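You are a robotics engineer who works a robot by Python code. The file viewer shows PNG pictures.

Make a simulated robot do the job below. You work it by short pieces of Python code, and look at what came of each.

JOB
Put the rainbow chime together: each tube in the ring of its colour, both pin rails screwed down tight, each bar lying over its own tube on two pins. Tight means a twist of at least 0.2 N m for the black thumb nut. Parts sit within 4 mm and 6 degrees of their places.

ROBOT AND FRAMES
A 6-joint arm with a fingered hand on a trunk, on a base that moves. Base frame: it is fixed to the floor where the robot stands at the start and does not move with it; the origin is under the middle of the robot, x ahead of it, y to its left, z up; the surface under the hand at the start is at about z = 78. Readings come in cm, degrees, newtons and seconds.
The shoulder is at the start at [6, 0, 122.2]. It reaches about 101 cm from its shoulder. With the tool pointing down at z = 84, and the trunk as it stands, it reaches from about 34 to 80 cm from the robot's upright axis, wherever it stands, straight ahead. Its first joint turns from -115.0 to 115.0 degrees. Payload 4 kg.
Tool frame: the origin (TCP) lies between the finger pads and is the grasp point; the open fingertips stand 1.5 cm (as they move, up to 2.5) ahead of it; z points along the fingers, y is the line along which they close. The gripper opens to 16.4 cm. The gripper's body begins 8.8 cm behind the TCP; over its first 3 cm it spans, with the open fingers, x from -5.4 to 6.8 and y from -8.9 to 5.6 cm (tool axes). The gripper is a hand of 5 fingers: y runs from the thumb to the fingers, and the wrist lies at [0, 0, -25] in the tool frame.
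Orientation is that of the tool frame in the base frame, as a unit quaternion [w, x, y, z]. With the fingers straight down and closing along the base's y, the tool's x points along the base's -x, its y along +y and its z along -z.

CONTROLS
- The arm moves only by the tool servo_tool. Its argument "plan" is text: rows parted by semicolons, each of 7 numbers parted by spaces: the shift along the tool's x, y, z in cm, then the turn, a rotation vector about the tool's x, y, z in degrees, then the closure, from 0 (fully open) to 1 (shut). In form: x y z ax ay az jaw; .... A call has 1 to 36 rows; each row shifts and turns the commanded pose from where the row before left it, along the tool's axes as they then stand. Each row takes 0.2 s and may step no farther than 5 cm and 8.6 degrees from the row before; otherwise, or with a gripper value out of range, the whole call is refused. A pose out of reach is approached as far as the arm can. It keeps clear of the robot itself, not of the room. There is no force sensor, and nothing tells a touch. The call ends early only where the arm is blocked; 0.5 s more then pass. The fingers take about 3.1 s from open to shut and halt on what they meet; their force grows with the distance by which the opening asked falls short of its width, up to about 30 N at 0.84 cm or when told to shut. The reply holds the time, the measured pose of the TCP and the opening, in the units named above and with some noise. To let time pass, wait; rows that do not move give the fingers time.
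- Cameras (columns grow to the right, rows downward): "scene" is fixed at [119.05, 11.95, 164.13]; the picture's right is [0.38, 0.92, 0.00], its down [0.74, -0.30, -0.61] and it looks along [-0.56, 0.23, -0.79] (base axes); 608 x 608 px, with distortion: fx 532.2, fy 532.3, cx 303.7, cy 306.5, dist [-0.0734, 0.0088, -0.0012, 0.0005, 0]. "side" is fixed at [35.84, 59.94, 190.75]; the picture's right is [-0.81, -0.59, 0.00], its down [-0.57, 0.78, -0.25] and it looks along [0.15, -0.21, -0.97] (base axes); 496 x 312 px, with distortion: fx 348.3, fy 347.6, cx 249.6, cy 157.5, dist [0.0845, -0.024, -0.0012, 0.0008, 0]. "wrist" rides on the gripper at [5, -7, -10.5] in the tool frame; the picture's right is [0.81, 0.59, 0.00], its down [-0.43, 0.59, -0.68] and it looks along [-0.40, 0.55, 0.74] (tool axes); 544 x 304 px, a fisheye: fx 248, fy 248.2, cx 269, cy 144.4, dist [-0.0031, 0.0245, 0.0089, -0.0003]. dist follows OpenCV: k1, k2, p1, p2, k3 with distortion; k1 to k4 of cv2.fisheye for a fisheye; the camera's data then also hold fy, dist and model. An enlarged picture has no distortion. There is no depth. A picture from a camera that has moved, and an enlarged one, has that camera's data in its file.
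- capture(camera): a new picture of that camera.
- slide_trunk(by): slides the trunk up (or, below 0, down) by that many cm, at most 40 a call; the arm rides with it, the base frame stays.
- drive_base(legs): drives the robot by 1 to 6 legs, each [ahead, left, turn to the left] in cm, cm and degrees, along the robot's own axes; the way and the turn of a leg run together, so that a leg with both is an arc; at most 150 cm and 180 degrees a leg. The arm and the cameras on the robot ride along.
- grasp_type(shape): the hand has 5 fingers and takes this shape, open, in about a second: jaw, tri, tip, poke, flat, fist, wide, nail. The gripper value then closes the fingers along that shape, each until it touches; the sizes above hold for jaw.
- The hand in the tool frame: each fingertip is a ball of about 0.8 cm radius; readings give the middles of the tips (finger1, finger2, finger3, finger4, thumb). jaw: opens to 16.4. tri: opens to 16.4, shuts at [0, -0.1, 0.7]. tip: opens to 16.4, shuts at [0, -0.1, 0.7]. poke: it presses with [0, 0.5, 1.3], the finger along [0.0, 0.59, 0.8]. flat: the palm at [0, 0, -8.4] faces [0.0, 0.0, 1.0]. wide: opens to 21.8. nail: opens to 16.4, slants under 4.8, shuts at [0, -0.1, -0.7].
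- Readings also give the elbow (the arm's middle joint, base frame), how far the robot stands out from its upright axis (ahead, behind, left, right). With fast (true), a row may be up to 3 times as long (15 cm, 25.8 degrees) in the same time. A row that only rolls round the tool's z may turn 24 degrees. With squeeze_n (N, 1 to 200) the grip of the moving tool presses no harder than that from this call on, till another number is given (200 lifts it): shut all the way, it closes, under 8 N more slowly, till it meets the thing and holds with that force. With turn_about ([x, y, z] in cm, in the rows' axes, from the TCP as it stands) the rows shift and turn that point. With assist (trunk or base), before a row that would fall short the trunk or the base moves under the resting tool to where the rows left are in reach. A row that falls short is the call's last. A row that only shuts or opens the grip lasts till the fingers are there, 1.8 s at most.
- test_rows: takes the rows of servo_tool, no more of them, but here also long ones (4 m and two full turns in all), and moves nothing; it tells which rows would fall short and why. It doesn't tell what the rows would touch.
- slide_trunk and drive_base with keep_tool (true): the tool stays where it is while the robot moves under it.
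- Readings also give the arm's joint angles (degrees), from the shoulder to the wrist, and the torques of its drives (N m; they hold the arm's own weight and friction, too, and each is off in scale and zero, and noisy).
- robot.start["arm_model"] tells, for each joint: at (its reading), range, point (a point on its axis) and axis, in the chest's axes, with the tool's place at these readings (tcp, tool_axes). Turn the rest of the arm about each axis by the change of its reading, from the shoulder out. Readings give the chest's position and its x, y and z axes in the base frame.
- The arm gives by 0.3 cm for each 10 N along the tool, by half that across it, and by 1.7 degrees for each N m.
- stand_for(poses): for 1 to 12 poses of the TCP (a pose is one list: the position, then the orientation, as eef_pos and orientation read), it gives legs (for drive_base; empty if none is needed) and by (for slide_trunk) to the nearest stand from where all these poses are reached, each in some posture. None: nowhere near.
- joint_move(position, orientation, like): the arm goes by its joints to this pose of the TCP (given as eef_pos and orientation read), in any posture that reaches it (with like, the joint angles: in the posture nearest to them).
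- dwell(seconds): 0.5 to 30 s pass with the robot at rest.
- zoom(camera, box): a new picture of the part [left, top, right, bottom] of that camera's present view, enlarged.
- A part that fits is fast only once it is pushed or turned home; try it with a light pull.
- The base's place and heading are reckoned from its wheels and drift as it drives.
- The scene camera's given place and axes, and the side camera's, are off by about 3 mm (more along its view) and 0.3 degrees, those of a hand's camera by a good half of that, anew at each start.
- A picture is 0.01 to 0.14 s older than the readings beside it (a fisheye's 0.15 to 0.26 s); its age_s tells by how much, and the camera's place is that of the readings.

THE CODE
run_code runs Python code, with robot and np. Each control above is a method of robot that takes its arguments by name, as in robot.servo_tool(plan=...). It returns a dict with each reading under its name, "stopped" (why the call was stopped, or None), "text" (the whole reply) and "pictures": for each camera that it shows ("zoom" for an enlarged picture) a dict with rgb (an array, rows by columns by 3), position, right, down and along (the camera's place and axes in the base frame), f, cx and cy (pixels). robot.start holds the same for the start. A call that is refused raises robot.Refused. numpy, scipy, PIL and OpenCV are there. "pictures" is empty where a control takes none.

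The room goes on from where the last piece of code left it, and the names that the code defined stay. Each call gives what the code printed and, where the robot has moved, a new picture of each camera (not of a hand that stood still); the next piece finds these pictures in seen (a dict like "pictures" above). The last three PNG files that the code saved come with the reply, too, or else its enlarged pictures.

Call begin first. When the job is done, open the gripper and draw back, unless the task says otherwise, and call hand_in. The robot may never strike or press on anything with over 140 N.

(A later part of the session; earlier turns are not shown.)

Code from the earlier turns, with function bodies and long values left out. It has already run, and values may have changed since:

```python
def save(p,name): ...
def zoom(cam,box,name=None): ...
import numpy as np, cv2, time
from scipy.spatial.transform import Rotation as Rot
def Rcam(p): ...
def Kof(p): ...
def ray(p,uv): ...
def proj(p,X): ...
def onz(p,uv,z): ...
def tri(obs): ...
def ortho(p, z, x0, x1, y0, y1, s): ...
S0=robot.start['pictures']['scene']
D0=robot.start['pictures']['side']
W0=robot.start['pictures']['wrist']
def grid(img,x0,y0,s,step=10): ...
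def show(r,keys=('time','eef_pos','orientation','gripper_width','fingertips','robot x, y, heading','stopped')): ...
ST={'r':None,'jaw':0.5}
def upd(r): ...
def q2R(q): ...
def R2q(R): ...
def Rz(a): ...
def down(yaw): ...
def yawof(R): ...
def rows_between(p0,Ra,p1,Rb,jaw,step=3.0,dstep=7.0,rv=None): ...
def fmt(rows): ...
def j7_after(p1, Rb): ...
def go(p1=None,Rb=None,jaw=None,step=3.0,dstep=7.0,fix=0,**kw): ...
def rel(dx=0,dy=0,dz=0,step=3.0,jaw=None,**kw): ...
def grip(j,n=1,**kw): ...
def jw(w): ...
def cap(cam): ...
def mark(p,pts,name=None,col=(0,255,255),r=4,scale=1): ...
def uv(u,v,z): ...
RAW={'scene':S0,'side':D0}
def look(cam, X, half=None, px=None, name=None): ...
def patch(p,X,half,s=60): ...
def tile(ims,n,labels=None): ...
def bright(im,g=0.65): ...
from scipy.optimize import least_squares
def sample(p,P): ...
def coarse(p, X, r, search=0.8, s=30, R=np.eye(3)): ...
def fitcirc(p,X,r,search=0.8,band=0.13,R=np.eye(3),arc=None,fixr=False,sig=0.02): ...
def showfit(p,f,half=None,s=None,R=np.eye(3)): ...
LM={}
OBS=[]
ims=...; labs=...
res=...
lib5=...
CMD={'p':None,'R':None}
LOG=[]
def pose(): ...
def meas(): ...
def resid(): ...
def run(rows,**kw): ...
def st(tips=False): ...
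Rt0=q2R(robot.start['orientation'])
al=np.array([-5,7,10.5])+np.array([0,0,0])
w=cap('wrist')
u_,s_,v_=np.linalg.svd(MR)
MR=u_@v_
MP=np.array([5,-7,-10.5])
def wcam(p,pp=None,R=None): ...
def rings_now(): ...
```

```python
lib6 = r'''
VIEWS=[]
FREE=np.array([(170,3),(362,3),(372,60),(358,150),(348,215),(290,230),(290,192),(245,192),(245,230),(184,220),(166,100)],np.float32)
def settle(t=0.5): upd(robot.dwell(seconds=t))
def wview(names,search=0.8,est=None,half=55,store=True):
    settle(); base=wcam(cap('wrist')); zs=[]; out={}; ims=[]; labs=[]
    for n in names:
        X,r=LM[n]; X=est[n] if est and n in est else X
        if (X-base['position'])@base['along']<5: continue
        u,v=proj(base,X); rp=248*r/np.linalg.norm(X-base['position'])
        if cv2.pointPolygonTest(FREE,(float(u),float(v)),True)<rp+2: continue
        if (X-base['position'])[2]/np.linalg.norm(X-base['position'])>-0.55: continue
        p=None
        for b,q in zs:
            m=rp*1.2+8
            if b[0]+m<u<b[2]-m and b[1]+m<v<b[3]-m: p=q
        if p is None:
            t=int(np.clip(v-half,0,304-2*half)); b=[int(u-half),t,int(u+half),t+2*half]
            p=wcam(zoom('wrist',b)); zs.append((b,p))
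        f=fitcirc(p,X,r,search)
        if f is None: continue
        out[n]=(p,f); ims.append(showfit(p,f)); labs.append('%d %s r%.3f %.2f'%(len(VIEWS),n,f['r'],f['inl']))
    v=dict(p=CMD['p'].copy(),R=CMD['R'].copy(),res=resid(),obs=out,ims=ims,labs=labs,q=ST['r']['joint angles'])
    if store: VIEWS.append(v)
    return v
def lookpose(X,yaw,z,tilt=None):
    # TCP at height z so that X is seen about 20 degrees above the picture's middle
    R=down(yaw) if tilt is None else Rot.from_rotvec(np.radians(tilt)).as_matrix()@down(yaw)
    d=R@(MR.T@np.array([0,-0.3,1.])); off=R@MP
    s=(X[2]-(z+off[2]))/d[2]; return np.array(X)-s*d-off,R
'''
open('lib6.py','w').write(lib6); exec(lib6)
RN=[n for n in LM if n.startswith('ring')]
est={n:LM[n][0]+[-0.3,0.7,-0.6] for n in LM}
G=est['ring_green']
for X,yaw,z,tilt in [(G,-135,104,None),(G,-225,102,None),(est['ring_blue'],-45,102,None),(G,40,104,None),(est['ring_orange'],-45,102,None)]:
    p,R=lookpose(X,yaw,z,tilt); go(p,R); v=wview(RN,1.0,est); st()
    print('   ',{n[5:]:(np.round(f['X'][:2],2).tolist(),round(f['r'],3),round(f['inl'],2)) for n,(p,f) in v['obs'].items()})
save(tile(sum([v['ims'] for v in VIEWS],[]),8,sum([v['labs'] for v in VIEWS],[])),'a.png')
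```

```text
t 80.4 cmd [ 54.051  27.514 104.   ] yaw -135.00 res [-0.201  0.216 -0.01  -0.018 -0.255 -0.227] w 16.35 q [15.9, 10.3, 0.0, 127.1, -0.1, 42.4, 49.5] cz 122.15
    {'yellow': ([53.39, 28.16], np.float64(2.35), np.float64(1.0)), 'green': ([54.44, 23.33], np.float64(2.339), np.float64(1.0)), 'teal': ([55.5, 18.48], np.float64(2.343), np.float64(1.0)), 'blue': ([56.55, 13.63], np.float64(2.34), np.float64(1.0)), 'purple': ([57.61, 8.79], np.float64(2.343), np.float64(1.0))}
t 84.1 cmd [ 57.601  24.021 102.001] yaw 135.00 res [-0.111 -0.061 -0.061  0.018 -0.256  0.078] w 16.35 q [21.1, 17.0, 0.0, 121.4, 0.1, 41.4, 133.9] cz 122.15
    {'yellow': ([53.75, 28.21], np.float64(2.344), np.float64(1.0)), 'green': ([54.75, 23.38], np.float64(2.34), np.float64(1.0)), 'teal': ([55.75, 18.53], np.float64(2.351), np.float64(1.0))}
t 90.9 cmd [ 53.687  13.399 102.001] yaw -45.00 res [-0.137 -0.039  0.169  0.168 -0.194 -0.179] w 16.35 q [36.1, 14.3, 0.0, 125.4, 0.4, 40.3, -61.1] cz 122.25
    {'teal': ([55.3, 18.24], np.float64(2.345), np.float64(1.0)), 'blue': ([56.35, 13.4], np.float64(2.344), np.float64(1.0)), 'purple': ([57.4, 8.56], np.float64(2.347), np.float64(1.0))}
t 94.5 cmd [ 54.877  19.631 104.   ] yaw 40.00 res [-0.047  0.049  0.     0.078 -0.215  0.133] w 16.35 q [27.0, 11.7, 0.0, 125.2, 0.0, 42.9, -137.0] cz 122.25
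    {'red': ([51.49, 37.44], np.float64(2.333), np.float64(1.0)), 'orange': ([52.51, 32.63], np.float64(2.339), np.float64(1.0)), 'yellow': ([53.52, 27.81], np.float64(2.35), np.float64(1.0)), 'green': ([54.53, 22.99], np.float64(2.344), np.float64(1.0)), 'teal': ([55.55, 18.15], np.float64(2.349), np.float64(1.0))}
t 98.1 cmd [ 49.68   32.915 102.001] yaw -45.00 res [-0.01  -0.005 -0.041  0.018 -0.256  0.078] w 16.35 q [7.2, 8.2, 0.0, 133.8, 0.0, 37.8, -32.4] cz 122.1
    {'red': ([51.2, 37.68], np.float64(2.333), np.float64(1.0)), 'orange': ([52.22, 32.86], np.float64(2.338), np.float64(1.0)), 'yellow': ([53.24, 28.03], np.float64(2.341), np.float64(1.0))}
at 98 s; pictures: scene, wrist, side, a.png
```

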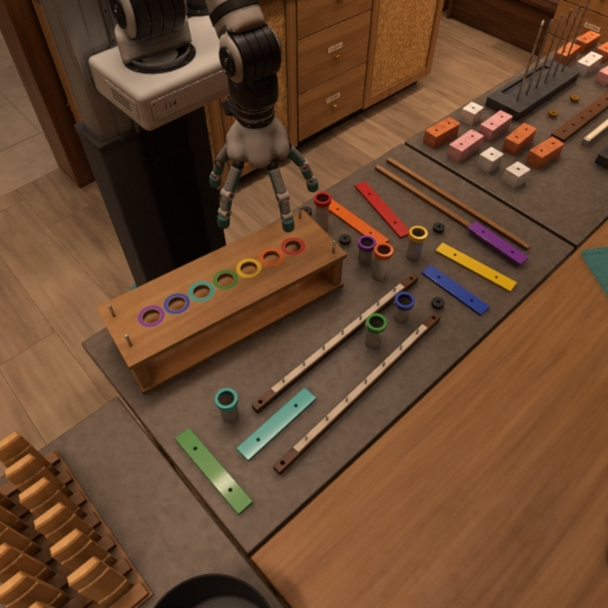

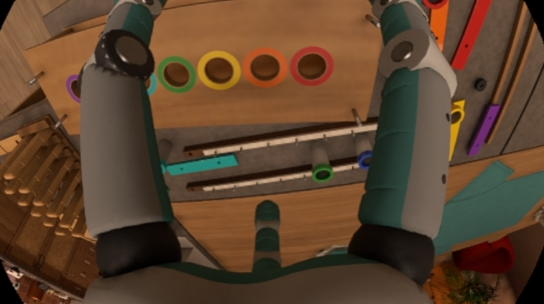

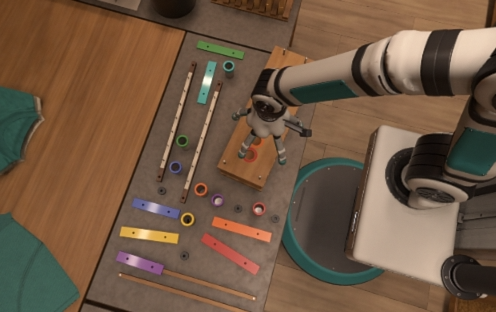

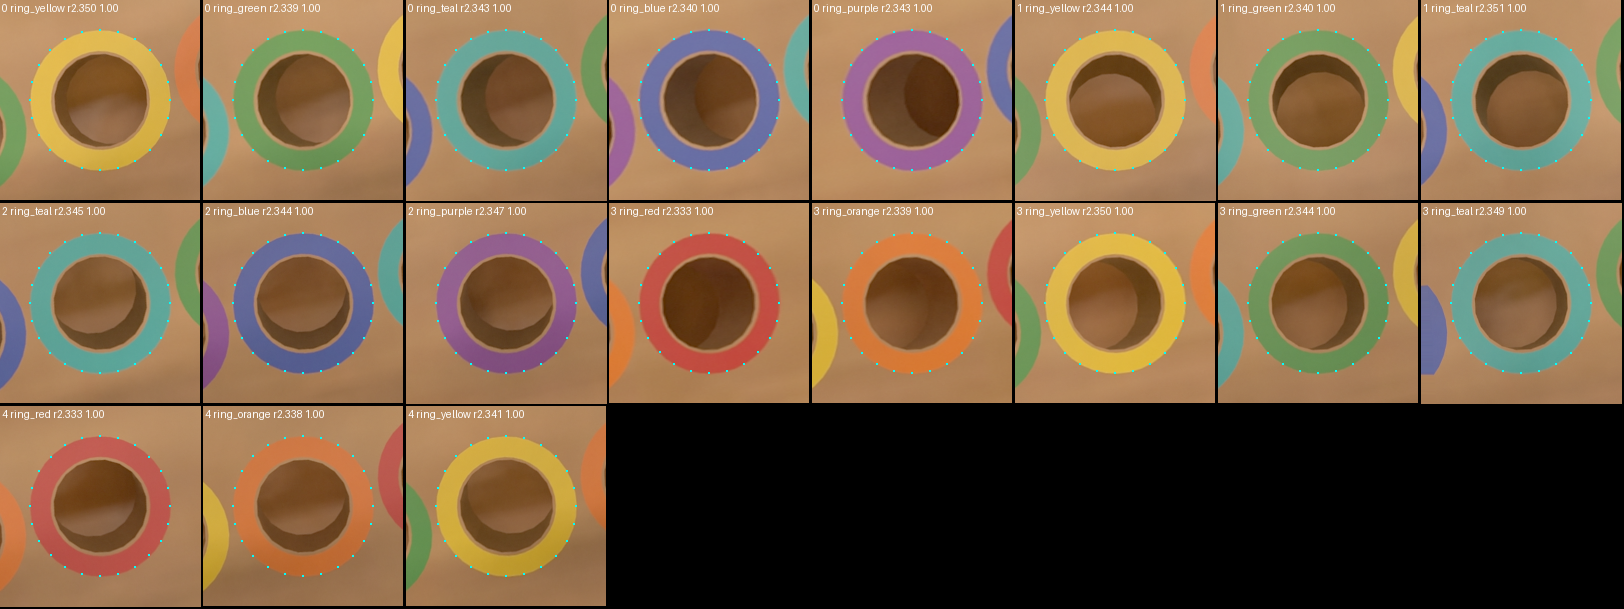

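```python
est={n:LM[n][0]+[-0.42,0.35,-0.6] for n in LM}
n0=len(VIEWS)
ALL=list(LM)
def multi(lst):
    for X,yaw,z,tilt in lst:
        p,R=lookpose(X,yaw,z,tilt); go(p,R); v=wview(ALL,0.7,est); st()
        print('   ',{n:(np.round(f['X'][:2]-est[n][:2],2).tolist()) for n,(p,f) in v['obs'].items()})
multi([(G,-45,105,[0,-18,0]),(G,-135,105,[18,0,0]),(G,-135,106,[-18,0,0]),(G,-45,107,[0,14,0]),
       ([80,17,79],-80,99,None),([80,17,79],-170,99,None),([68,60,79],-30,99,None),([62,72,79],10,99,None),([42,60,79],-20,99,None),([42,60,79],-170,99,None),([62,66,79],-190,99,None)])
save(tile(sum([v['ims'] for v in VIEWS[n0:]],[]),10,sum([v['labs'] for v in VIEWS[n0:]],[])),'a.png')
```

```text
t 99.7 cmd [ 43.324  22.72  105.   ] yaw -43.56 res [ 3.046  4.98  -1.51  -0.248  8.783  0.165] w 16.35 q [14.0, -4.9, 0.0, 146.7, -2.3, 29.0, -37.2] cz 122.13
    {'ring_orange': [0.03, 0.45], 'ring_yellow': [0.2, -0.03], 'ring_green': [0.31, 0.52], 'ring_teal': [0.65, -0.08], 'ring_blue': [0.97, -0.73], 'bar_green0': [0.04, -0.14], 'bar_teal0': [0.61, -0.62], 'bar_teal1': [-0.19, 0.35], 'railA1': [0.39, -0.01]}
t 103.5 cmd [ 54.013  22.638 105.   ] yaw -133.56 res [ 2.807  4.962 -3.1   -0.005  8.719  0.244] w 16.35 q [25.9, 23.1, 0.0, 115.3, 21.2, 54.1, 25.9] cz 122.2
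    {'ring_yellow': [0.1, -0.64], 'ring_green': [-0.36, 0.47], 'ring_teal': [-0.61, 0.27], 'ring_blue': [0.02, -0.04]}
t 105.6 cmd [ 53.669  35.855 106.   ] yaw -133.56 res [ 2.921  5.145 -3.09  -0.233  8.499  0.063] w 16.35 q [-7.1, 28.3, 0.0, 104.9, -13.7, 63.3, 78.9] cz 122.15
    {'ring_yellow': [0.61, 0.7], 'ring_green': [0.34, 0.45], 'ring_teal': [0.46, -0.24], 'ring_blue': [-0.61, 0.29]}
t 109.3 cmd [ 54.037  22.827 107.   ] yaw -44.14 res [ 3.173  4.913 -3.16   0.18   8.516 -0.25 ] w 16.35 q [16.9, 29.1, 0.0, 102.9, 1.6, 70.6, -42.6] cz 122.18
    {'ring_orange': [-0.77, 0.27], 'ring_yellow': [0.26, 0.5], 'ring_green': [0.42, 0.68], 'ring_teal': [-0.19, 0.56], 'ring_blue': [0.61, 0.56], 'bar_green1': [-0.31, -0.58], 'bar_teal0': [-0.99, 0.59], 'bar_teal1': [-0.75, -0.37], 'railA1': [0.56, 0.64], 'railB1': [-0.7, -0.76]}
t 111.8 cmd [74.437 19.746 99.   ] yaw -80.00 res [ 1.793  4.974 -6.15  -0.117  8.786  0.094] w 16.35 q [20.1, 56.2, 0.0, 70.2, -0.1, 62.2, -10.1] cz 122.21
    {'bar_green0': [0.59, -0.65], 'bar_green1': [0.36, -0.54], 'bar_teal0': [-0.65, -0.65], 'bar_teal1': [0.13, 0.07], 'railA1': [0.14, -0.12], 'railB1': [0.32, 0.74]}
t 115.3 cmd [82.746 22.563 99.   ] yaw -170.00 res [ 1.604  5.057 -7.43   0.174  8.537  0.243] w 16.35 q [17.9, 75.8, 0.0, 34.7, 0.5, 77.9, 81.8] cz 122.21
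    {'bar_green0': [0.03, 0.56], 'bar_green1': [0.67, -0.79], 'bar_teal0': [-0.27, -0.59], 'bar_teal1': [-0.33, -0.5], 'railA1': [-0.34, -0.65], 'railB1': [-0.08, -0.6]}
t 120.9 cmd [62.32  57.504 99.   ] yaw -30.00 res [ 1.98   4.996 -4.21   0.202  8.73   0.255] w 16.35 q [-14.5, 53.8, 0.0, 71.5, 5.9, 61.9, -28.7] cz 122.16
    {'bar_blue0': [0.26, -0.4], 'bar_blue1': [0.57, -0.67], 'railA0': [-0.32, -0.19], 'railB0': [0.51, -0.61]}
t 123.2 cmd [59.254 66.437 99.   ] yaw 10.00 res [ 1.916  5.043 -3.48  -0.064  8.632  0.129] w 16.35 q [-22.2, 59.0, 0.0, 60.9, 6.2, 66.6, -60.7] cz 122.16
    {'bar_blue0': [-0.31, 0.37], 'bar_blue1': [-0.33, 0.56], 'bar_yellow0': [-0.11, -0.02], 'bar_yellow1': [-0.06, 0.54], 'bar_purple0': [-0.5, 0.46], 'bar_purple1': [0.4, 0.03]}
t 125.9 cmd [36.84  56.555 99.   ] yaw -20.00 res [ 2.21   4.805 -0.29   0.079  8.371  0.489] w 16.35 q [-31.4, 24.8, 0.0, 116.4, 9.6, 44.4, -26.2] cz 122.14
    {'bar_blue0': [-0.66, 0.78], 'bar_blue1': [0.1, 0.6], 'bar_yellow0': [0.15, -0.13], 'bar_red0': [-0.17, -0.07], 'bar_red1': [-0.05, 0.46], 'bar_orange0': [0.61, -0.05], 'bar_orange1': [0.7, 0.48], 'bar_purple0': [0.26, 0.27], 'railA0': [0.49, -0.43]}
t 131.6 cmd [44.746 65.563 99.   ] yaw -170.00 res [ 2.134  5.077 -1.5   -0.084  8.859  0.243] w 16.35 q [-30.8, 40.9, 0.0, 90.8, 8.4, 54.2, 125.4] cz 122.12
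    {'bar_red0': [0.41, -0.26], 'bar_red1': [0.29, 0.07], 'bar_orange0': [-0.17, -0.49], 'bar_orange1': [-0.18, 0.53]}
t 134.1 cmd [66.483 70.288 99.   ] yaw 170.00 res [-0.143  4.712 -4.43   0.387  8.37   1.834] w 16.35 q [-21.5, 76.5, 0.0, 29.2, 5.8, 80.3, 138.4] cz 122.12
    {'bar_blue0': [-0.74, 0.66], 'bar_blue1': [-0.31, 0.07], 'bar_yellow0': [-0.33, -0.76], 'bar_red1': [0.35, -0.17], 'bar_orange0': [-0.28, 0.32], 'bar_orange1': [-0.42, 0.68], 'railA0': [-0.69, 0.54], 'railB0': [-0.71, -0.05]}
at 134 s; pictures: scene, wrist, side
```

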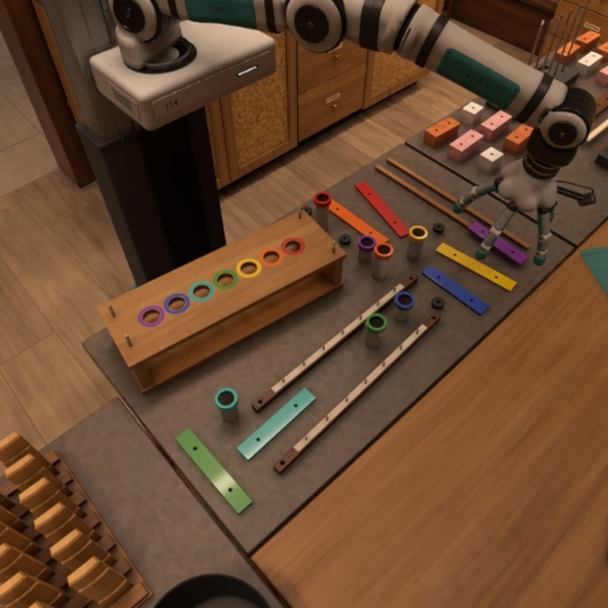

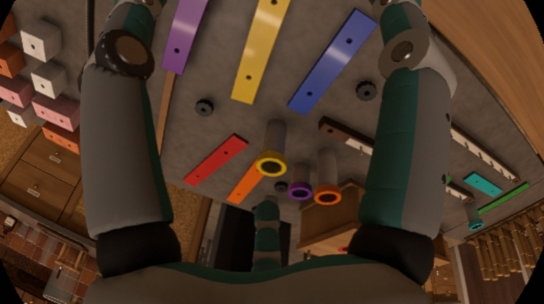

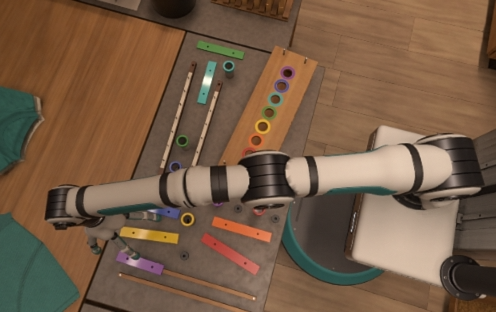

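```python
print(ST['r']['text'])
del VIEWS[n0:]
lib7 = r'''
def resync():
    CMD['p'],CMD['R']=meas(); LOG.clear()
def run(rows,tol=0.7,test=True,**kw):
    for i in range(0,len(rows),36):
        ch=[[round(float(v),4) for v in q] for q in rows[i:i+36]]
        if test and np.abs(np.array(ch)[:,:6]).sum()>1.5:
            t=robot.test_rows(plan=fmt(ch))['text']
            if 'every row is in reach' not in t: raise RuntimeError('reach: '+t)
        r=upd(robot.servo_tool(plan=fmt(ch),**kw)); ST['jaw']=ch[-1][6]
        for q in ch:
            CMD['p']=CMD['p']+CMD['R']@np.array(q[:3]); CMD['R']=CMD['R']@Rot.from_rotvec(np.radians(q[3:6])).as_matrix()
        e=resid()
        if r['stopped']:
            print('STOPPED:',r['stopped'],'| wanted',CMD['p'],'at',r['eef_pos']); print(r['text']); resync()
            raise RuntimeError('stopped: '+str(r['stopped']))
        if np.linalg.norm(e[:3])>tol or np.linalg.norm(e[3:])>2.5*tol:
            print(r['text']); raise RuntimeError('off course by %s'%e)
        LOG.append((CMD['p'].copy(),CMD['R'].copy(),e,r['joint angles']))
    return r
'''
open('lib7.py','w').write(lib7); exec(lib7)
resync()
try:
    rel(dx=-8,dy=-6,dz=6,step=2); st()
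except Exception as e: print(e)
s=cap('scene'); d=np.abs(s['rgb'].astype(int)-S0['rgb']).max(2); save(np.clip(d*4,0,255).astype(np.uint8),'a.png')
```

```text
time: 134.1
eef_pos: [66.34, 75.0, 94.57]
orientation: [0.003, 0.995, -0.071, -0.073]
gripper_width: 16.35
shape: jaw
fingertips: [[8.64, -2.87, 0.67], [5.28, 7.22, 0.66], [-5.29, 7.29, 0.56], [-8.63, -2.83, 0.62], [0.03, -8.98, 0.77]]
joint angles: [-21.5, 76.5, 0.0, 29.2, 5.8, 80.3, 138.4]
joint torques: [-0.27, -30.12, 0.73, -9.81, 0.34, 0.03, -0.06]
elbow: [39.71, 47.96, 126.65]
trunk travel left (down, up): [-75.0, 24.0]
robot x, y, heading: [7.77, 22.57, 20.1]
stands out: [85.0, 33.3, 38.3, 30.8]
chest position: [8.21, 22.86, 122.12]
chest axes: [[0.9392, 0.3434, -0.0024], [-0.3434, 0.9392, -0.002], [0.0016, 0.0027, 1.0]]
t 135.8 cmd [ 58.34  69.   100.57] yaw 171.91 res [ 0.    -0.17  -0.01   0.22  -0.13  -0.016] w 16.35 q [-22.1, 47.3, 0.0, 74.2, 6.4, 64.4, 137.2] cz 122.11
at 136 s; pictures: scene, wrist, side, a.png
```

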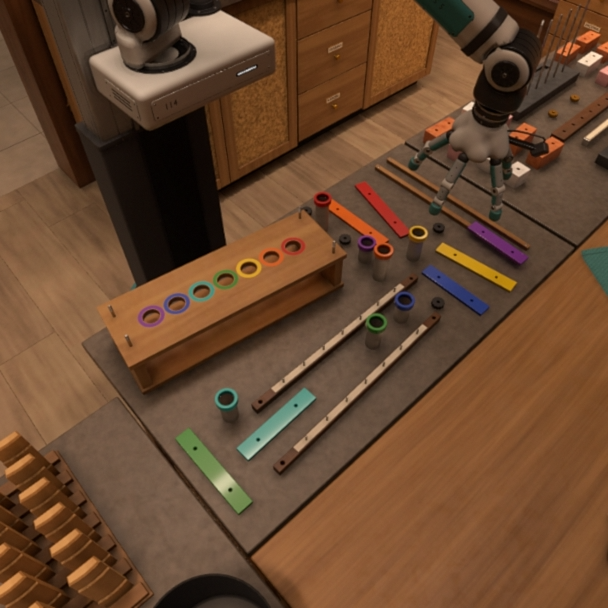

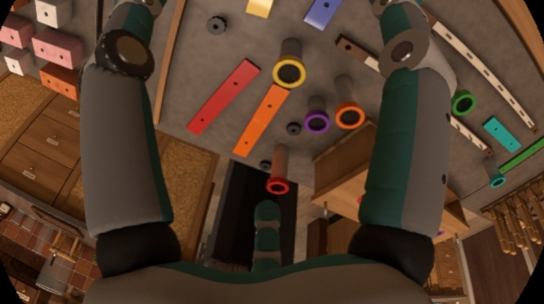

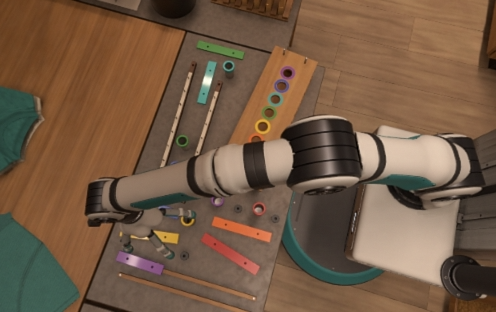

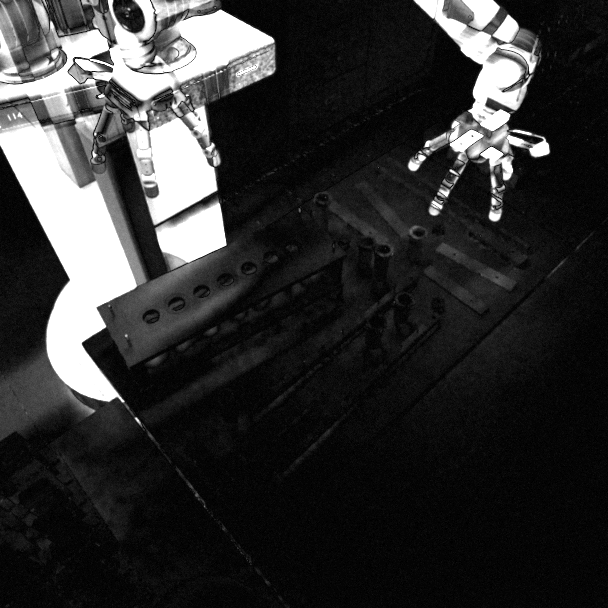

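```python
VIEWS.clear()
def multi(lst):
    for X,yaw,z,tilt in lst:
        p,R=lookpose(X,yaw,z,tilt)
        try: go(p,R)
        except RuntimeError as e:
            print('skip',X,yaw,str(e)[:400])
            if not str(e).startswith('reach'): raise
            continue
        v=wview(ALL,0.7,est); st()
        print('   ',{n:(np.round(f['X'][:2]-est[n][:2],2).tolist()) for n,(p,f) in v['obs'].items()})
multi([([58,68,79],-190,99,None),([42,60,79],-170,99,None),([42,60,79],-20,99,None),([62,72,79],10,99,None),([68,60,79],-30,99,None),([80,17,79],-80,99,None),([78,17,79],-170,99,None)])
save(tile(sum([v['ims'] for v in VIEWS],[]),10,sum([v['labs'] for v in VIEWS],[])),'a.png')
```

```text
t 137.1 cmd [62.483 72.288 99.   ] yaw 170.00 res [-0.183 -0.128 -0.09   0.134  0.218  0.244] w 16.35 q [-24.0, 53.2, 0.0, 65.7, 0.2, 61.1, 143.8] cz 122.12
    {'bar_blue0': [0.08, 0.68], 'bar_yellow0': [0.2, 0.73], 'bar_red0': [0.62, 0.89], 'bar_red1': [0.33, 0.81], 'bar_orange0': [0.44, 0.9], 'bar_orange1': [0.36, 0.84], 'bar_purple0': [0.16, 0.68], 'railA0': [0.12, 0.7]}
t 139.3 cmd [44.746 65.563 99.   ] yaw -170.00 res [-0.026 -0.013 -0.28  -0.104 -0.124 -0.13 ] w 16.35 q [-32.4, 29.6, 0.0, 107.8, -0.1, 42.4, 132.8] cz 122.13
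    {'bar_red0': [-0.23, 0.58], 'bar_red1': [-0.32, 0.58], 'bar_orange0': [-0.24, 0.54], 'bar_orange1': [-0.23, 0.59]}
t 145.0 cmd [36.84  56.556 99.   ] yaw -20.00 res [ 0.01  -0.386 -0.11   0.133  0.093 -0.148] w 16.35 q [-33.2, 15.2, 0.0, 130.4, 0.3, 34.2, -16.8] cz 122.13
    {'bar_blue0': [0.59, 0.77], 'bar_blue1': [-0.82, 0.4], 'bar_yellow0': [-0.83, 0.24], 'bar_red0': [-0.55, 0.18], 'bar_red1': [-0.65, 0.25], 'bar_orange0': [-0.49, 0.31], 'bar_orange1': [-0.6, 0.29], 'bar_purple0': [-0.83, 0.19], 'railA0': [-0.63, 0.41]}
t 147.8 cmd [59.254 66.437 99.   ] yaw 10.00 res [ 0.036 -0.307 -0.12   0.228  0.02  -0.13 ] w 16.35 q [-22.0, 42.8, 0.0, 84.5, 0.3, 52.4, -58.1] cz 122.22
    {'bar_blue0': [-0.19, 0.31], 'bar_blue1': [-0.31, 0.29], 'bar_yellow0': [-0.2, 0.19], 'bar_yellow1': [-0.32, 0.14], 'bar_purple0': [-0.22, 0.1], 'bar_purple1': [-0.34, 0.07]}
t 149.8 cmd [62.32  57.504 99.   ] yaw -30.00 res [ 0.19  -0.244 -0.13   0.28   0.162 -0.129] w 16.35 q [-13.3, 38.6, 0.0, 91.7, 0.3, 49.5, -26.7] cz 122.22
    {'bar_blue0': [-0.47, 0.3], 'bar_blue1': [-0.55, 0.34], 'railA0': [-0.36, 0.36], 'railB0': [-0.43, 0.44]}
t 153.7 cmd [74.437 19.747 99.   ] yaw -80.00 res [ 0.093 -0.447 -0.4    0.088 -0.074 -0.184] w 16.35 q [25.3, 42.3, 0.0, 85.7, 0.2, 51.9, -15.2] cz 122.15
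    {'bar_green0': [0.03, 0.48], 'bar_green1': [0.06, 0.57], 'bar_teal0': [-0.0, 0.56], 'bar_teal1': [-0.08, 0.59], 'railA1': [-0.03, 0.59], 'railB1': [0.01, 0.61]}
t 157.7 cmd [80.746 22.563 99.   ] yaw -170.00 res [-0.066 -0.403 -0.16   0.457  0.04   0.098] w 16.35 q [22.4, 51.8, 0.0, 68.4, 0.5, 59.7, 77.3] cz 122.15
    {'bar_green0': [0.04, 0.29], 'bar_green1': [0.12, 0.37], 'bar_teal0': [0.06, 0.41], 'railA1': [0.0, 0.39], 'railB1': [0.04, 0.42]}
at 158 s; pictures: scene, wrist, side
```

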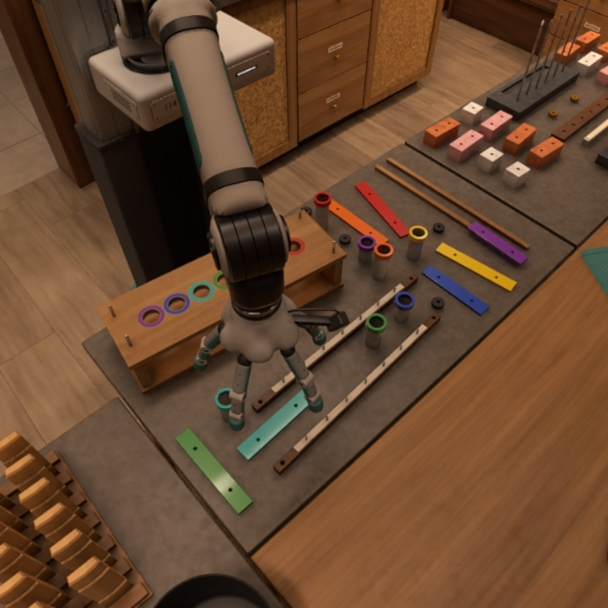

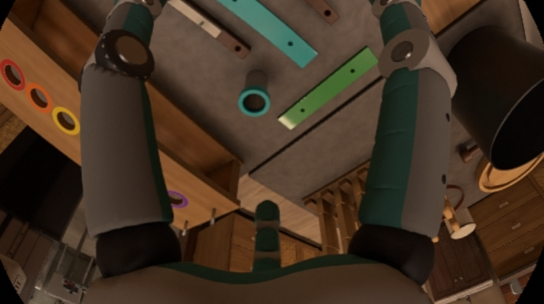

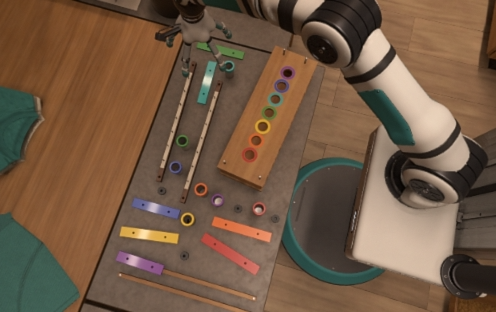

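```python
go([65,22,106])
n0=len(VIEWS)
multi([(G,-135,104,None),(G,-225,102,None),(G,-135,106,[18,0,0]),(G,-135,106,[-18,0,0]),(est['ring_purple'],-135,102,None),(est['ring_blue'],-45,102,None),(G,-45,107,[0,16,0]),(G,-45,106,[0,-10,0]),(G,40,104,None),(est['ring_orange'],-45,102,None),(est['ring_red'],45,102,None)])
```

```text
t 161.4 cmd [ 54.051  27.514 104.   ] yaw -135.00 res [-0.061 -0.274 -0.14   0.062  0.15  -0.227] w 16.35 q [16.7, 10.7, 0.0, 126.8, 0.2, 42.7, 48.4] cz 122.2
    {'ring_yellow': [-0.07, 0.49], 'ring_green': [-0.04, 0.49], 'ring_teal': [0.0, 0.49], 'ring_blue': [0.03, 0.48], 'ring_purple': [0.07, 0.46]}
t 164.9 cmd [ 57.601  24.021 101.999] yaw 135.00 res [-0.001 -0.351 -0.189  0.088  0.212 -0.028] w 16.35 q [21.5, 17.5, 0.0, 121.0, 0.1, 41.6, 133.6] cz 122.2
    {'ring_yellow': [0.09, 0.42], 'ring_green': [0.09, 0.43], 'ring_teal': [0.09, 0.43]}
t 168.7 cmd [ 53.942  22.772 106.   ] yaw -133.56 res [-0.102 -0.512 -0.14   0.02   0.107  0.043] w 16.35 q [34.1, 11.1, 0.0, 124.8, 22.8, 50.9, 15.3] cz 122.2
    {'ring_yellow': [-0.09, 0.48], 'ring_green': [-0.09, 0.48], 'ring_teal': [-0.09, 0.47], 'ring_blue': [-0.07, 0.46]}
t 171.2 cmd [ 53.669  35.855 106.   ] yaw -133.56 res [ 0.021 -0.365 -0.16   0.036 -0.178  0.268] w 16.35 q [-4.8, 14.4, 0.0, 120.2, -20.2, 54.6, 82.8] cz 122.19
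    {'ring_yellow': [-0.17, 0.45], 'ring_green': [-0.17, 0.45], 'ring_teal': [-0.18, 0.46], 'ring_blue': [-0.17, 0.46]}
t 174.1 cmd [ 57.133  11.601 102.   ] yaw -135.00 res [ 0.187 -0.401 -0.11   0.15  -0.062  0.39 ] w 16.35 q [37.4, 19.6, 0.0, 117.9, 0.3, 42.5, 27.2] cz 122.19
    {'ring_purple': [-0.24, 0.42]}
t 177.6 cmd [ 53.567  13.049 102.   ] yaw -45.00 res [ 0.033 -0.549 -0.28   0.168 -0.193  0.227] w 16.35 q [37.0, 14.7, 0.0, 125.2, 0.3, 39.9, -62.3] cz 122.19
    {'ring_teal': [-0.17, 0.32], 'ring_blue': [-0.16, 0.31], 'ring_purple': [-0.15, 0.3], 'bar_green0': [-0.26, 0.35], 'bar_green1': [-0.36, 0.34], 'bar_teal0': [-0.71, 0.3], 'bar_teal1': [-0.29, 0.33], 'railA1': [-0.27, 0.33]}
t 179.5 cmd [ 54.681  22.828 107.   ] yaw -43.87 res [ 0.099 -0.358 -0.1   -0.103 -0.03   0.015] w 16.35 q [22.8, 18.4, 0.0, 112.3, -0.9, 65.2, -47.3] cz 122.19
    {'ring_orange': [-0.17, 0.32], 'ring_yellow': [-0.14, 0.32], 'ring_green': [-0.15, 0.32], 'ring_teal': [-0.14, 0.31], 'ring_blue': [-0.14, 0.32], 'bar_green1': [-0.18, 0.42], 'bar_teal0': [-0.14, 0.41], 'bar_teal1': [-0.13, 0.42], 'railA1': [-0.14, 0.4], 'railB1': [-0.12, 0.42]}
t 181.5 cmd [ 46.012  22.756 106.   ] yaw -44.56 res [ 0.058 -0.396 -0.08  -0.006  0.07  -0.099] w 16.35 q [25.0, -9.5, 0.0, 146.7, 1.9, 33.0, -51.5] cz 122.2
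    {'ring_orange': [-0.31, 0.24], 'ring_yellow': [-0.27, 0.26], 'ring_green': [-0.25, 0.28], 'ring_teal': [-0.23, 0.29], 'ring_blue': [-0.2, 0.31], 'bar_green0': [-0.18, 0.41], 'bar_green1': [-0.23, 0.45], 'bar_teal0': [-0.22, 0.42], 'bar_teal1': [-0.28, 0.4], 'railA1': [-0.25, 0.39], 'railB1': [-0.24, 0.44]}
t 185.1 cmd [ 54.877  19.631 104.   ] yaw 40.00 res [ 0.063 -0.461 -0.16   0.107  0.039 -0.014] w 16.35 q [27.7, 12.3, 0.0, 124.8, 0.1, 42.8, -137.6] cz 122.11
    {'ring_red': [-0.15, 0.23], 'ring_orange': [-0.13, 0.26], 'ring_yellow': [-0.1, 0.29], 'ring_green': [-0.09, 0.3], 'ring_teal': [-0.07, 0.3], 'bar_orange0': [-0.14, -0.29], 'bar_orange1': [-0.27, -0.12], 'railA0': [-0.31, 0.04], 'railB0': [-0.76, -0.46]}
t 188.5 cmd [ 49.56   32.565 102.   ] yaw -45.00 res [ 0.02  -0.305 -0.05  -0.15  -0.062 -0.179] w 16.35 q [8.3, 8.4, 0.0, 133.9, -0.2, 37.6, -32.9] cz 122.12
    {'ring_red': [-0.34, 0.34], 'ring_orange': [-0.31, 0.36], 'ring_yellow': [-0.27, 0.36], 'bar_teal0': [-0.35, 0.69], 'bar_teal1': [-0.36, 0.65], 'railA1': [-0.34, 0.63], 'railB1': [-0.4, 0.72]}
t 192.0 cmd [ 51.895  34.94  102.   ] yaw 45.00 res [ 0.105 -0.42  -0.15  -0.106 -0.044 -0.077] w 16.35 q [5.7, 11.8, 0.0, 129.2, -0.1, 38.9, -120.5] cz 122.12
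    {'ring_red': [-0.08, 0.3], 'bar_blue0': [-0.37, 0.08], 'bar_yellow0': [-0.36, -0.12], 'bar_red0': [-0.18, 0.0], 'bar_red1': [-0.27, 0.04], 'bar_orange0': [0.56, 0.7], 'bar_orange1': [-0.2, 0.03], 'railA0': [-0.29, 0.15]}
at 192 s; pictures: scene, wrist, side, 414_zoom.png, 415_zoom.png, 416_zoom.png
```

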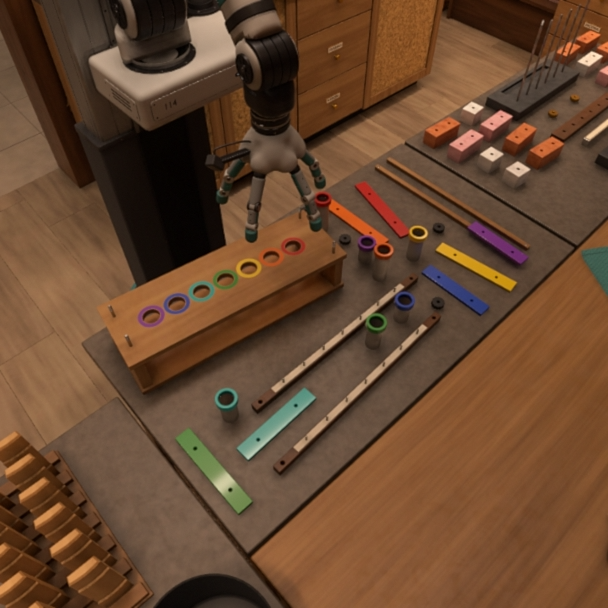

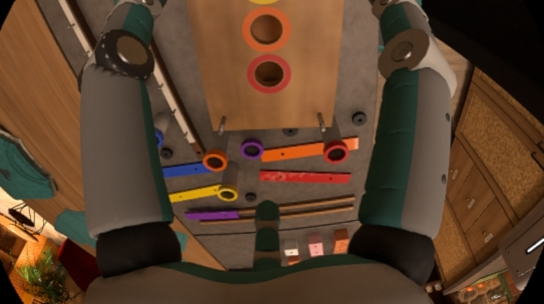

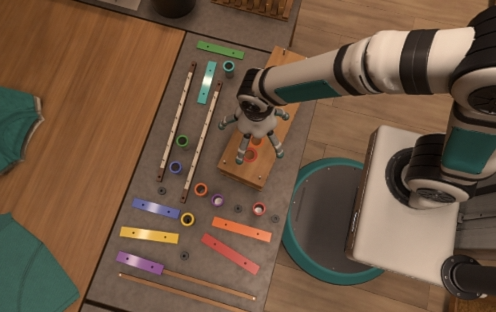

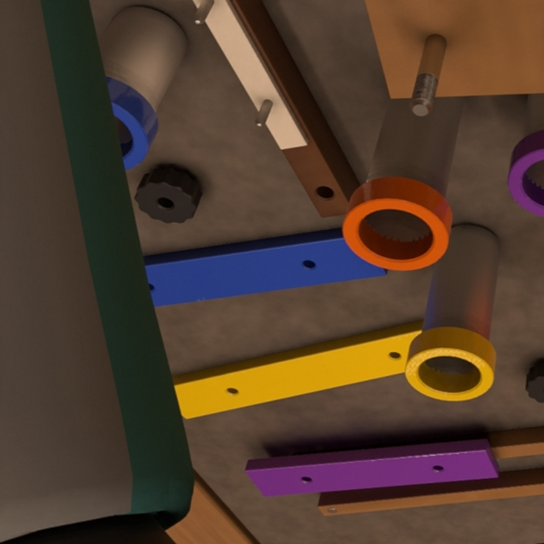

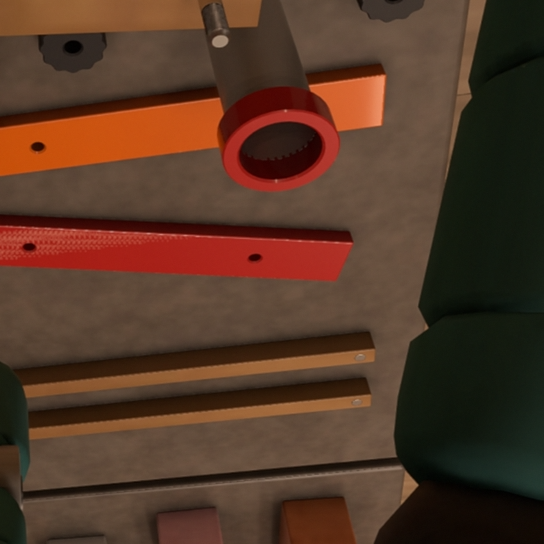

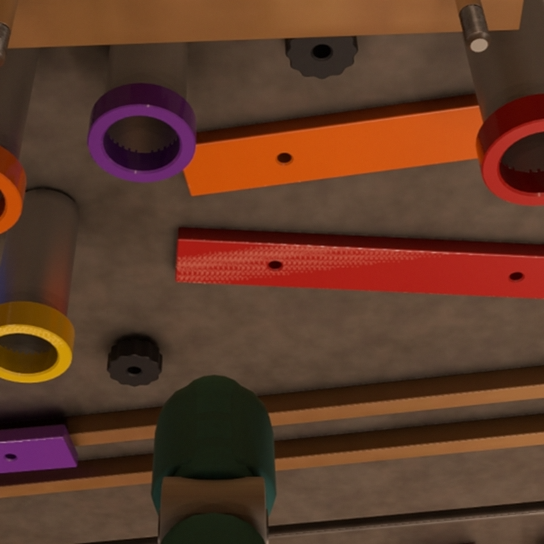

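```python
lib8 = r'''
def RV(v): return Rot.from_rotvec(np.radians(v)).as_matrix()
C0=np.array([58,35,98.])
def bias_fit(log):
    def f(x):
        out=[]
        for p,R,e,q in log:
            pp=C0+RV(x[3:])@(p-C0)+x[:3]
            out+=list((p+e[:3]-pp)/0.09)+list((e[3:]-x[3:])/0.14)
        return out
    s=least_squares(f,np.zeros(6),loss='soft_l1'); return s.x,np.std(np.array(f(s.x)).reshape(-1,6),0)
def apply_bias(x,p,R): return C0+RV(x[3:])@(p-C0)+x[:3],RV(x[3:])@R
def realign():
    x,sd=bias_fit(LOG); n=len(LOG)
    CMD['p'],CMD['R']=apply_bias(x,CMD['p'],CMD['R'])
    for i,(p,R,e,q) in enumerate(LOG):
        p2,R2=apply_bias(x,p,R); LOG[i]=(p2,R2,np.r_[p+e[:3]-p2,e[3:]-x[3:]],q)
    return x,sd,n
'''
open('lib8.py','w').write(lib8); exec(lib8)
xb,sd,n=realign(); print(xb,sd,n)
for v in VIEWS: v['p'],v['R']=apply_bias(xb,v['p'],v['R'])
def camray(p,uvv): return Rcam(p)@ray(p,uvv)
names=list(LM); idx={n:i for i,n in enumerate(names)}
wo=[(k,idx[n],camray(p,f['uv']),0.01 if n.startswith('ring') else 0.04) for k,v in enumerate(VIEWS) for n,(p,f) in v['obs'].items() if f['inl']>0.55]
fo=[(0 if c=='scene' else 1,idx[n],camray(p,f['uv']),0.01 if n.startswith('ring') else 0.04) for c,n,p,f in OBS if f['inl']>0.55]
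FC=[S0,D0]; nv=len(VIEWS)
def unpack(x): return x[:6],x[6:18].reshape(2,6),x[18:18+6*nv].reshape(nv,6),x[18+6*nv:].reshape(-1,3)
def BA(x,det=False):
    m,fc,dv,L=unpack(x); out=[]
    MRc=RV(m[3:])@MR; MPc=MP+m[:3]
    cams=[]
    for k,v in enumerate(VIEWS):
        R=RV(dv[k,3:])@v['R']; p=v['p']+dv[k,:3]; cams.append((p+R@MPc,MRc@R.T))
    fcs=[(FC[i]['position']+fc[i,:3],RV(fc[i,3:])@Rcam(FC[i])) for i in range(2)]
    for lst,cc in ((wo,cams),(fo,fcs)):
        for k,i,d,s in lst:
            c=cc[k][1]@(L[i]-cc[k][0]); e=c-d*(c@d); out+=list(e/s)
    no=len(out)
    out+=list(m[:3]/0.25)+list(m[3:]/0.3)+list((fc/np.array([1.5,1.5,1,.6,.6,.8])).ravel())+list((dv/np.array([.05,.05,.05,.08,.08,.08])).ravel())
    return (np.array(out),no) if det else np.array(out)
x0=np.r_[np.zeros(18+6*nv),np.array([est[n] for n in names]).ravel()]
s=least_squares(BA,x0,loss='soft_l1',f_scale=1.0,max_nfev=60); s=least_squares(BA,s.x,loss='cauchy',f_scale=1.5,max_nfev=40)
m,fc,dv,L=unpack(s.x); o,no=BA(s.x,True)
print('mount',m); print('fixed',fc); print('view dev sd',dv.std(0)); print(dv)
e=np.linalg.norm(o[:no].reshape(-1,3),axis=1); print(np.round(e,1))
for n in names: print(n,L[idx[n]])
cov=np.linalg.inv(s.jac.T@s.jac); print('sd mount',np.sqrt(np.diag(cov))[:6])
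```

```text
[ 0.011 -0.379 -0.138  0.106 -0.031  0.037] [1.06  1.48  0.924 1.167 0.848 1.396] 20
mount [ 0.071  0.143 -0.022  0.069  0.243  0.099]
fixed [[-0.468  0.69  -0.695  0.086  0.08   0.085]
 [-0.648 -0.019 -0.117  0.175  0.082  0.258]]
view dev sd [0.06  0.04  0.026 0.041 0.078 0.104]
[[-0.055 -0.018  0.001 -0.015  0.245  0.108]
 [ 0.08   0.066 -0.067  0.048 -0.061 -0.016]
 [ 0.03   0.005  0.011 -0.003  0.012 -0.106]
 [-0.103  0.028  0.033  0.054  0.027  0.008]
 [ 0.043  0.002  0.026  0.019 -0.036 -0.04 ]
 [-0.048 -0.061 -0.042 -0.019  0.053 -0.045]
 [-0.005  0.091 -0.029  0.051  0.006 -0.004]
 [-0.051 -0.024 -0.001 -0.015  0.025 -0.126]
 [-0.047 -0.032  0.01  -0.029  0.02  -0.014]
 [-0.003 -0.012  0.01  -0.006  0.003  0.074]
 [ 0.027  0.064  0.011 -0.033 -0.032  0.256]
 [ 0.171  0.007 -0.001  0.004 -0.017  0.003]
 [-0.013 -0.007 -0.008  0.03  -0.174  0.196]
 [-0.037  0.028  0.009 -0.021  0.008  0.094]
 [ 0.04   0.024  0.039  0.072  0.047  0.057]
 [ 0.026 -0.029 -0.031 -0.052 -0.02  -0.002]
 [ 0.042 -0.015  0.01  -0.071 -0.076 -0.182]
 [-0.007 -0.057 -0.01  -0.076 -0.026 -0.017]]
[0.6 0.8 0.4 0.2 0.4 0.2 0.5 0.3 0.6 0.4 0.5 0.5 0.6 0.3 1.  0.5 0.3 0.3 0.3 0.2 0.9 0.2 0.3 0.6 0.3 0.2 0.9 0.7 0.3 0.6 0.5 0.6 0.1 0.5 0.4 0.5 0.5 0.3 0.3
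 0.3 0.3 0.2 0.6 0.1 0.1 0.2 0.2 0.4 0.4 0.2 0.6 0.3 0.3 0.5 0.3 0.6 0.1 0.3 0.3 0.2 0.2 0.5 0.4 0.2 0.2 0.7 0.1 0.8 0.3 0.4 0.2 0.3 0.2 0.2 0.4 0.1 0.5 0.1
 0.  0.1 0.5 0.3 0.2 0.3 0.1 0.2 0.2 0.2 0.1 0.3 0.2 0.1 0.3 0.7 0.2 0.5 0.4 0.2 0.2 0.6 0.1 0.6 0.4 0.  0.3 0.1 0.1 0.3 0.2 0.1 0.3 0.2 0.6 0.6 0.1 0.3 0.3
 0.5 1.2 0.7 0.2 0.1 0.5 0.3 0.2 0.2 0.4 0.1 0.2 0.3 0.1 0.8 0.2 0.4 0.7 0.3 0.4 0.1 0.4 0.4 0.7 0.7 0.3 0.2 0.4 0.4 0.4 0.7 0.5 0.4 0.2 0.  0.2]
ring_red [51.364 37.86  88.496]
ring_orange [52.403 32.985 88.488]
ring_yellow [53.431 28.108 88.474]
ring_green [54.465 23.23  88.467]
ring_teal [55.496 18.354 88.453]
ring_blue [56.533 13.477 88.448]
ring_purple [57.567  8.599 88.449]
bar_green0 [79.742  8.854 78.822]
bar_green1 [88.604 12.198 78.845]
bar_teal0 [82.204 19.195 78.81 ]
bar_teal1 [78.676 27.452 78.837]
bar_blue0 [62.565 66.043 78.907]
bar_blue1 [70.492 69.046 78.891]
bar_yellow0 [58.415 72.661 78.909]
bar_yellow1 [67.188 77.365 78.94 ]
bar_red0 [33.684 64.317 78.885]
bar_red1 [44.61  65.321 78.879]
bar_orange0 [35.693 55.02  78.897]
bar_orange1 [45.51  58.627 78.879]
bar_purple0 [55.683 81.418 80.092]
bar_purple1 [63.265 83.939 80.079]
railA0 [61.372 59.958 79.875]
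railB0 [71.87  59.108 79.858]
railA1 [76.14  21.799 79.821]
railB1 [87.897 21.442 79.849]
sd mount [0.039 0.033 0.128 0.064 0.08  0.073]
at 192 s; pictures: none, as the robot has not moved
```

```python
MR_nom,MP_nom=MR.copy(),MP.copy()
MR=RV(m[3:])@MR_nom; MP=MP_nom+m[:3]
FCAL={c:(FC[i]['position']+fc[i,:3],RV(fc[i,3:])@Rcam(FC[i])) for i,c in enumerate(['scene','side'])}
for n in names: LM[n]=(L[idx[n]].copy(),LM[n][1])
lib9=r'''
def cal(p,cam):
    if cam=='wrist': return wcam(p)
    q=dict(p); q['position']=FCAL[cam][0]; q['right'],q['down'],q['along']=FCAL[cam][1]; return q
def look(cam,X,half=3,name=None):
    base=cal(RAW[cam],cam)
    H,W=base['rgb'].shape[:2]
    u,v=proj(base,X); px=base['f']*half/np.linalg.norm(np.array(X)-base['position'])
    px=max(px,W/12+0.5); py=px*H/W if cam=='side' else px
    if cam=='wrist': px=py=min(px,151)
    l=np.clip(u-px,0,W-2*px); t=np.clip(v-py,0,H-2*py)
    p=cal(zoom(cam,[round(l),round(t),round(l+2*px),round(t+2*py)]),cam)
    if name: save(bright(p['rgb']),name+'.png')
    return p
def planeimg(p,X,a,b,ha,hb,s=40,ticks=1.0):
    # picture of the plane through X: rows along a, columns along b
    ga=np.arange(-ha,ha+1e-6,1/s); gb=np.arange(-hb,hb+1e-6,1/s); A,B=np.meshgrid(ga,gb,indexing='ij')
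    im,ok=sample(p,np.array(X)+A[...,None]*np.array(a)+B[...,None]*np.array(b)); im=np.ascontiguousarray(bright(np.clip(im,0,255))); im[~ok]=0
    if ticks:
        for t in np.arange(-int(ha/ticks),int(ha/ticks)+1)*ticks:
            for w in np.arange(-int(hb/ticks),int(hb/ticks)+1)*ticks:
                i=int(round((t+ha)*s)); j=int(round((w+hb)*s)); c=(255,255,255) if (t or w) else (255,0,0)
                if i<im.shape[0] and j<im.shape[1]: im[max(i-2,0):i+3,j]=c; im[i,max(j-2,0):j+3]=c
    return im
def vimg(p,X,hv,hh,s=40,ticks=1.0):
    # upright plane through X, facing the camera
    d=np.array(X)-p['position']; b=np.array([d[1],-d[0],0]); b/=np.linalg.norm(b)
    return planeimg(p,X,[0,0,-1],b,hv,hh,s,ticks)
def drawcirc(im,p,X,r,col=(0,255,255),n=36,R=np.eye(3)):
    t=np.linspace(0,2*np.pi,n,endpoint=False); P=np.array(X)+r*(np.cos(t)[:,None]*R[:,0]+np.sin(t)[:,None]*R[:,1])
    drawpts(im,p,P,col)
def drawpts(im,p,P,col=(0,255,255),w=1):
    for u,v in proj(p,np.array(P).reshape(-1,3)):
        i,j=int(round(v)),int(round(u))
        if 0<=i<im.shape[0] and 0<=j<im.shape[1]: im[max(i-w+1,0):i+w,max(j-w+1,0):j+w]=col
def crop(im,p,X,half,out=None):
    u,v=proj(p,X); h=int(p['f']*half/((np.array(X)-p['position'])@p['along']))
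    M=np.array([[1,0,-(int(u)-h)],[0,1,-(int(v)-h)]],float); c=cv2.warpAffine(im,M,(2*h,2*h))
    return cv2.resize(c,(out,out),interpolation=cv2.INTER_CUBIC) if out else c
'''
open('lib9.py','w').write(lib9); exec(lib9)
RAW['wrist']=W0
go([40,20,112],-45); st()
TUBE0={'red':[39.6,49.3,87.0],'purple':[51.6,54.3,83.2],'orange':[57.2,54.9,86.0],'yellow':[55,64.2,85.5],'teal':[76.6,16.2,84.3],'green':[72.2,46.2,84.9],'blue':[69,54.5,83.8]}
ims=[];labs=[];TP={}
for c,X in TUBE0.items():
    ps=[look(cam,np.array(X)-[0,0,2],3) for cam in ('scene','side')]; TP[c]=ps
    for p in ps: ims.append(planeimg(p,X,[1,0,0],[0,1,0],3,3,35)); labs.append(c)
save(tile(ims,6,labs),'a.png')
```

```text
Traceback (most recent call last):
  File "code22", line 48, in <module>
    go([40,20,112],-45); st()
    ~~^^^^^^^^^^^^^^^^^
RuntimeError: reach: would fall short: row 13 (row 13: joint 2 at its end (1 is at the shoulder); short by 1.8 cm and 7.0 degrees; no clear posture reaches the last pose from here; it does with the base 0.0 cm ahead and 10.0 to the left; it does with the tool turned by [-11.0, 11.0, 0.0] degrees about the base axes; with assist the robot looks for a place from which the rows are in reach)
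fingertips at the last pose, as now bent (base frame): [[31.9, 24.1, 111.3], [41.4, 28.9, 111.3], [48.9, 21.4, 111.4], [44.1, 11.9, 111.4], [33.6, 13.7, 111.3]]
at 192 s; pictures: scene, wrist, side
```

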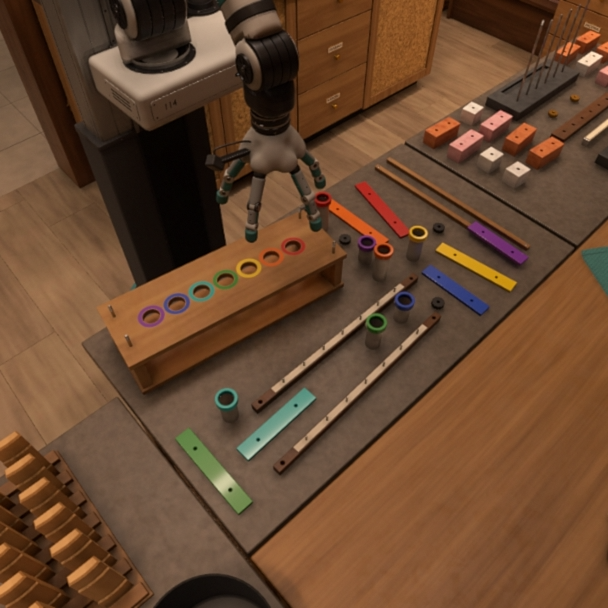

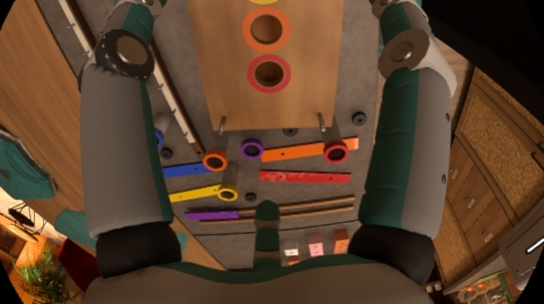

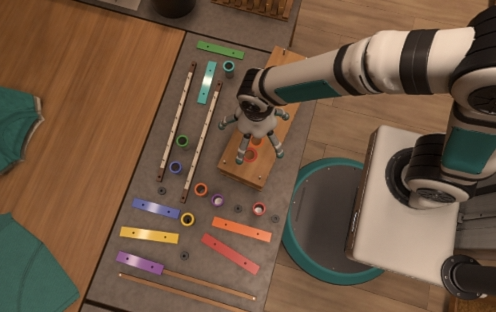

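```python
go([46,14,112],-45); st()
TUBE0={'red':[39.6,49.3,87.0],'purple':[51.6,54.3,83.2],'orange':[57.2,54.9,86.0],'yellow':[55,64.2,85.5],'teal':[76.6,16.2,84.3],'green':[72.2,46.2,84.9],'blue':[69,54.5,83.8]}
ims=[];labs=[];TP={}
for c,X in TUBE0.items():
    ps=[look(cam,np.array(X)-[0,0,2],3) for cam in ('scene','side')]; TP[c]=ps
    for p in ps: ims.append(planeimg(p,X,[1,0,0],[0,1,0],3,3,35)); labs.append(c)
save(tile(ims,6,labs),'a.png')
```

```text
t 195.2 cmd [ 46.  14. 112.] yaw -45.00 res [-0.22   0.03  -0.     0.062 -0.15  -0.283] w 16.35 q [38.6, -8.0, 0.0, 134.0, 0.1, 54.0, -63.2] cz 122.12
at 195 s; pictures: scene, wrist, side, a.png
```

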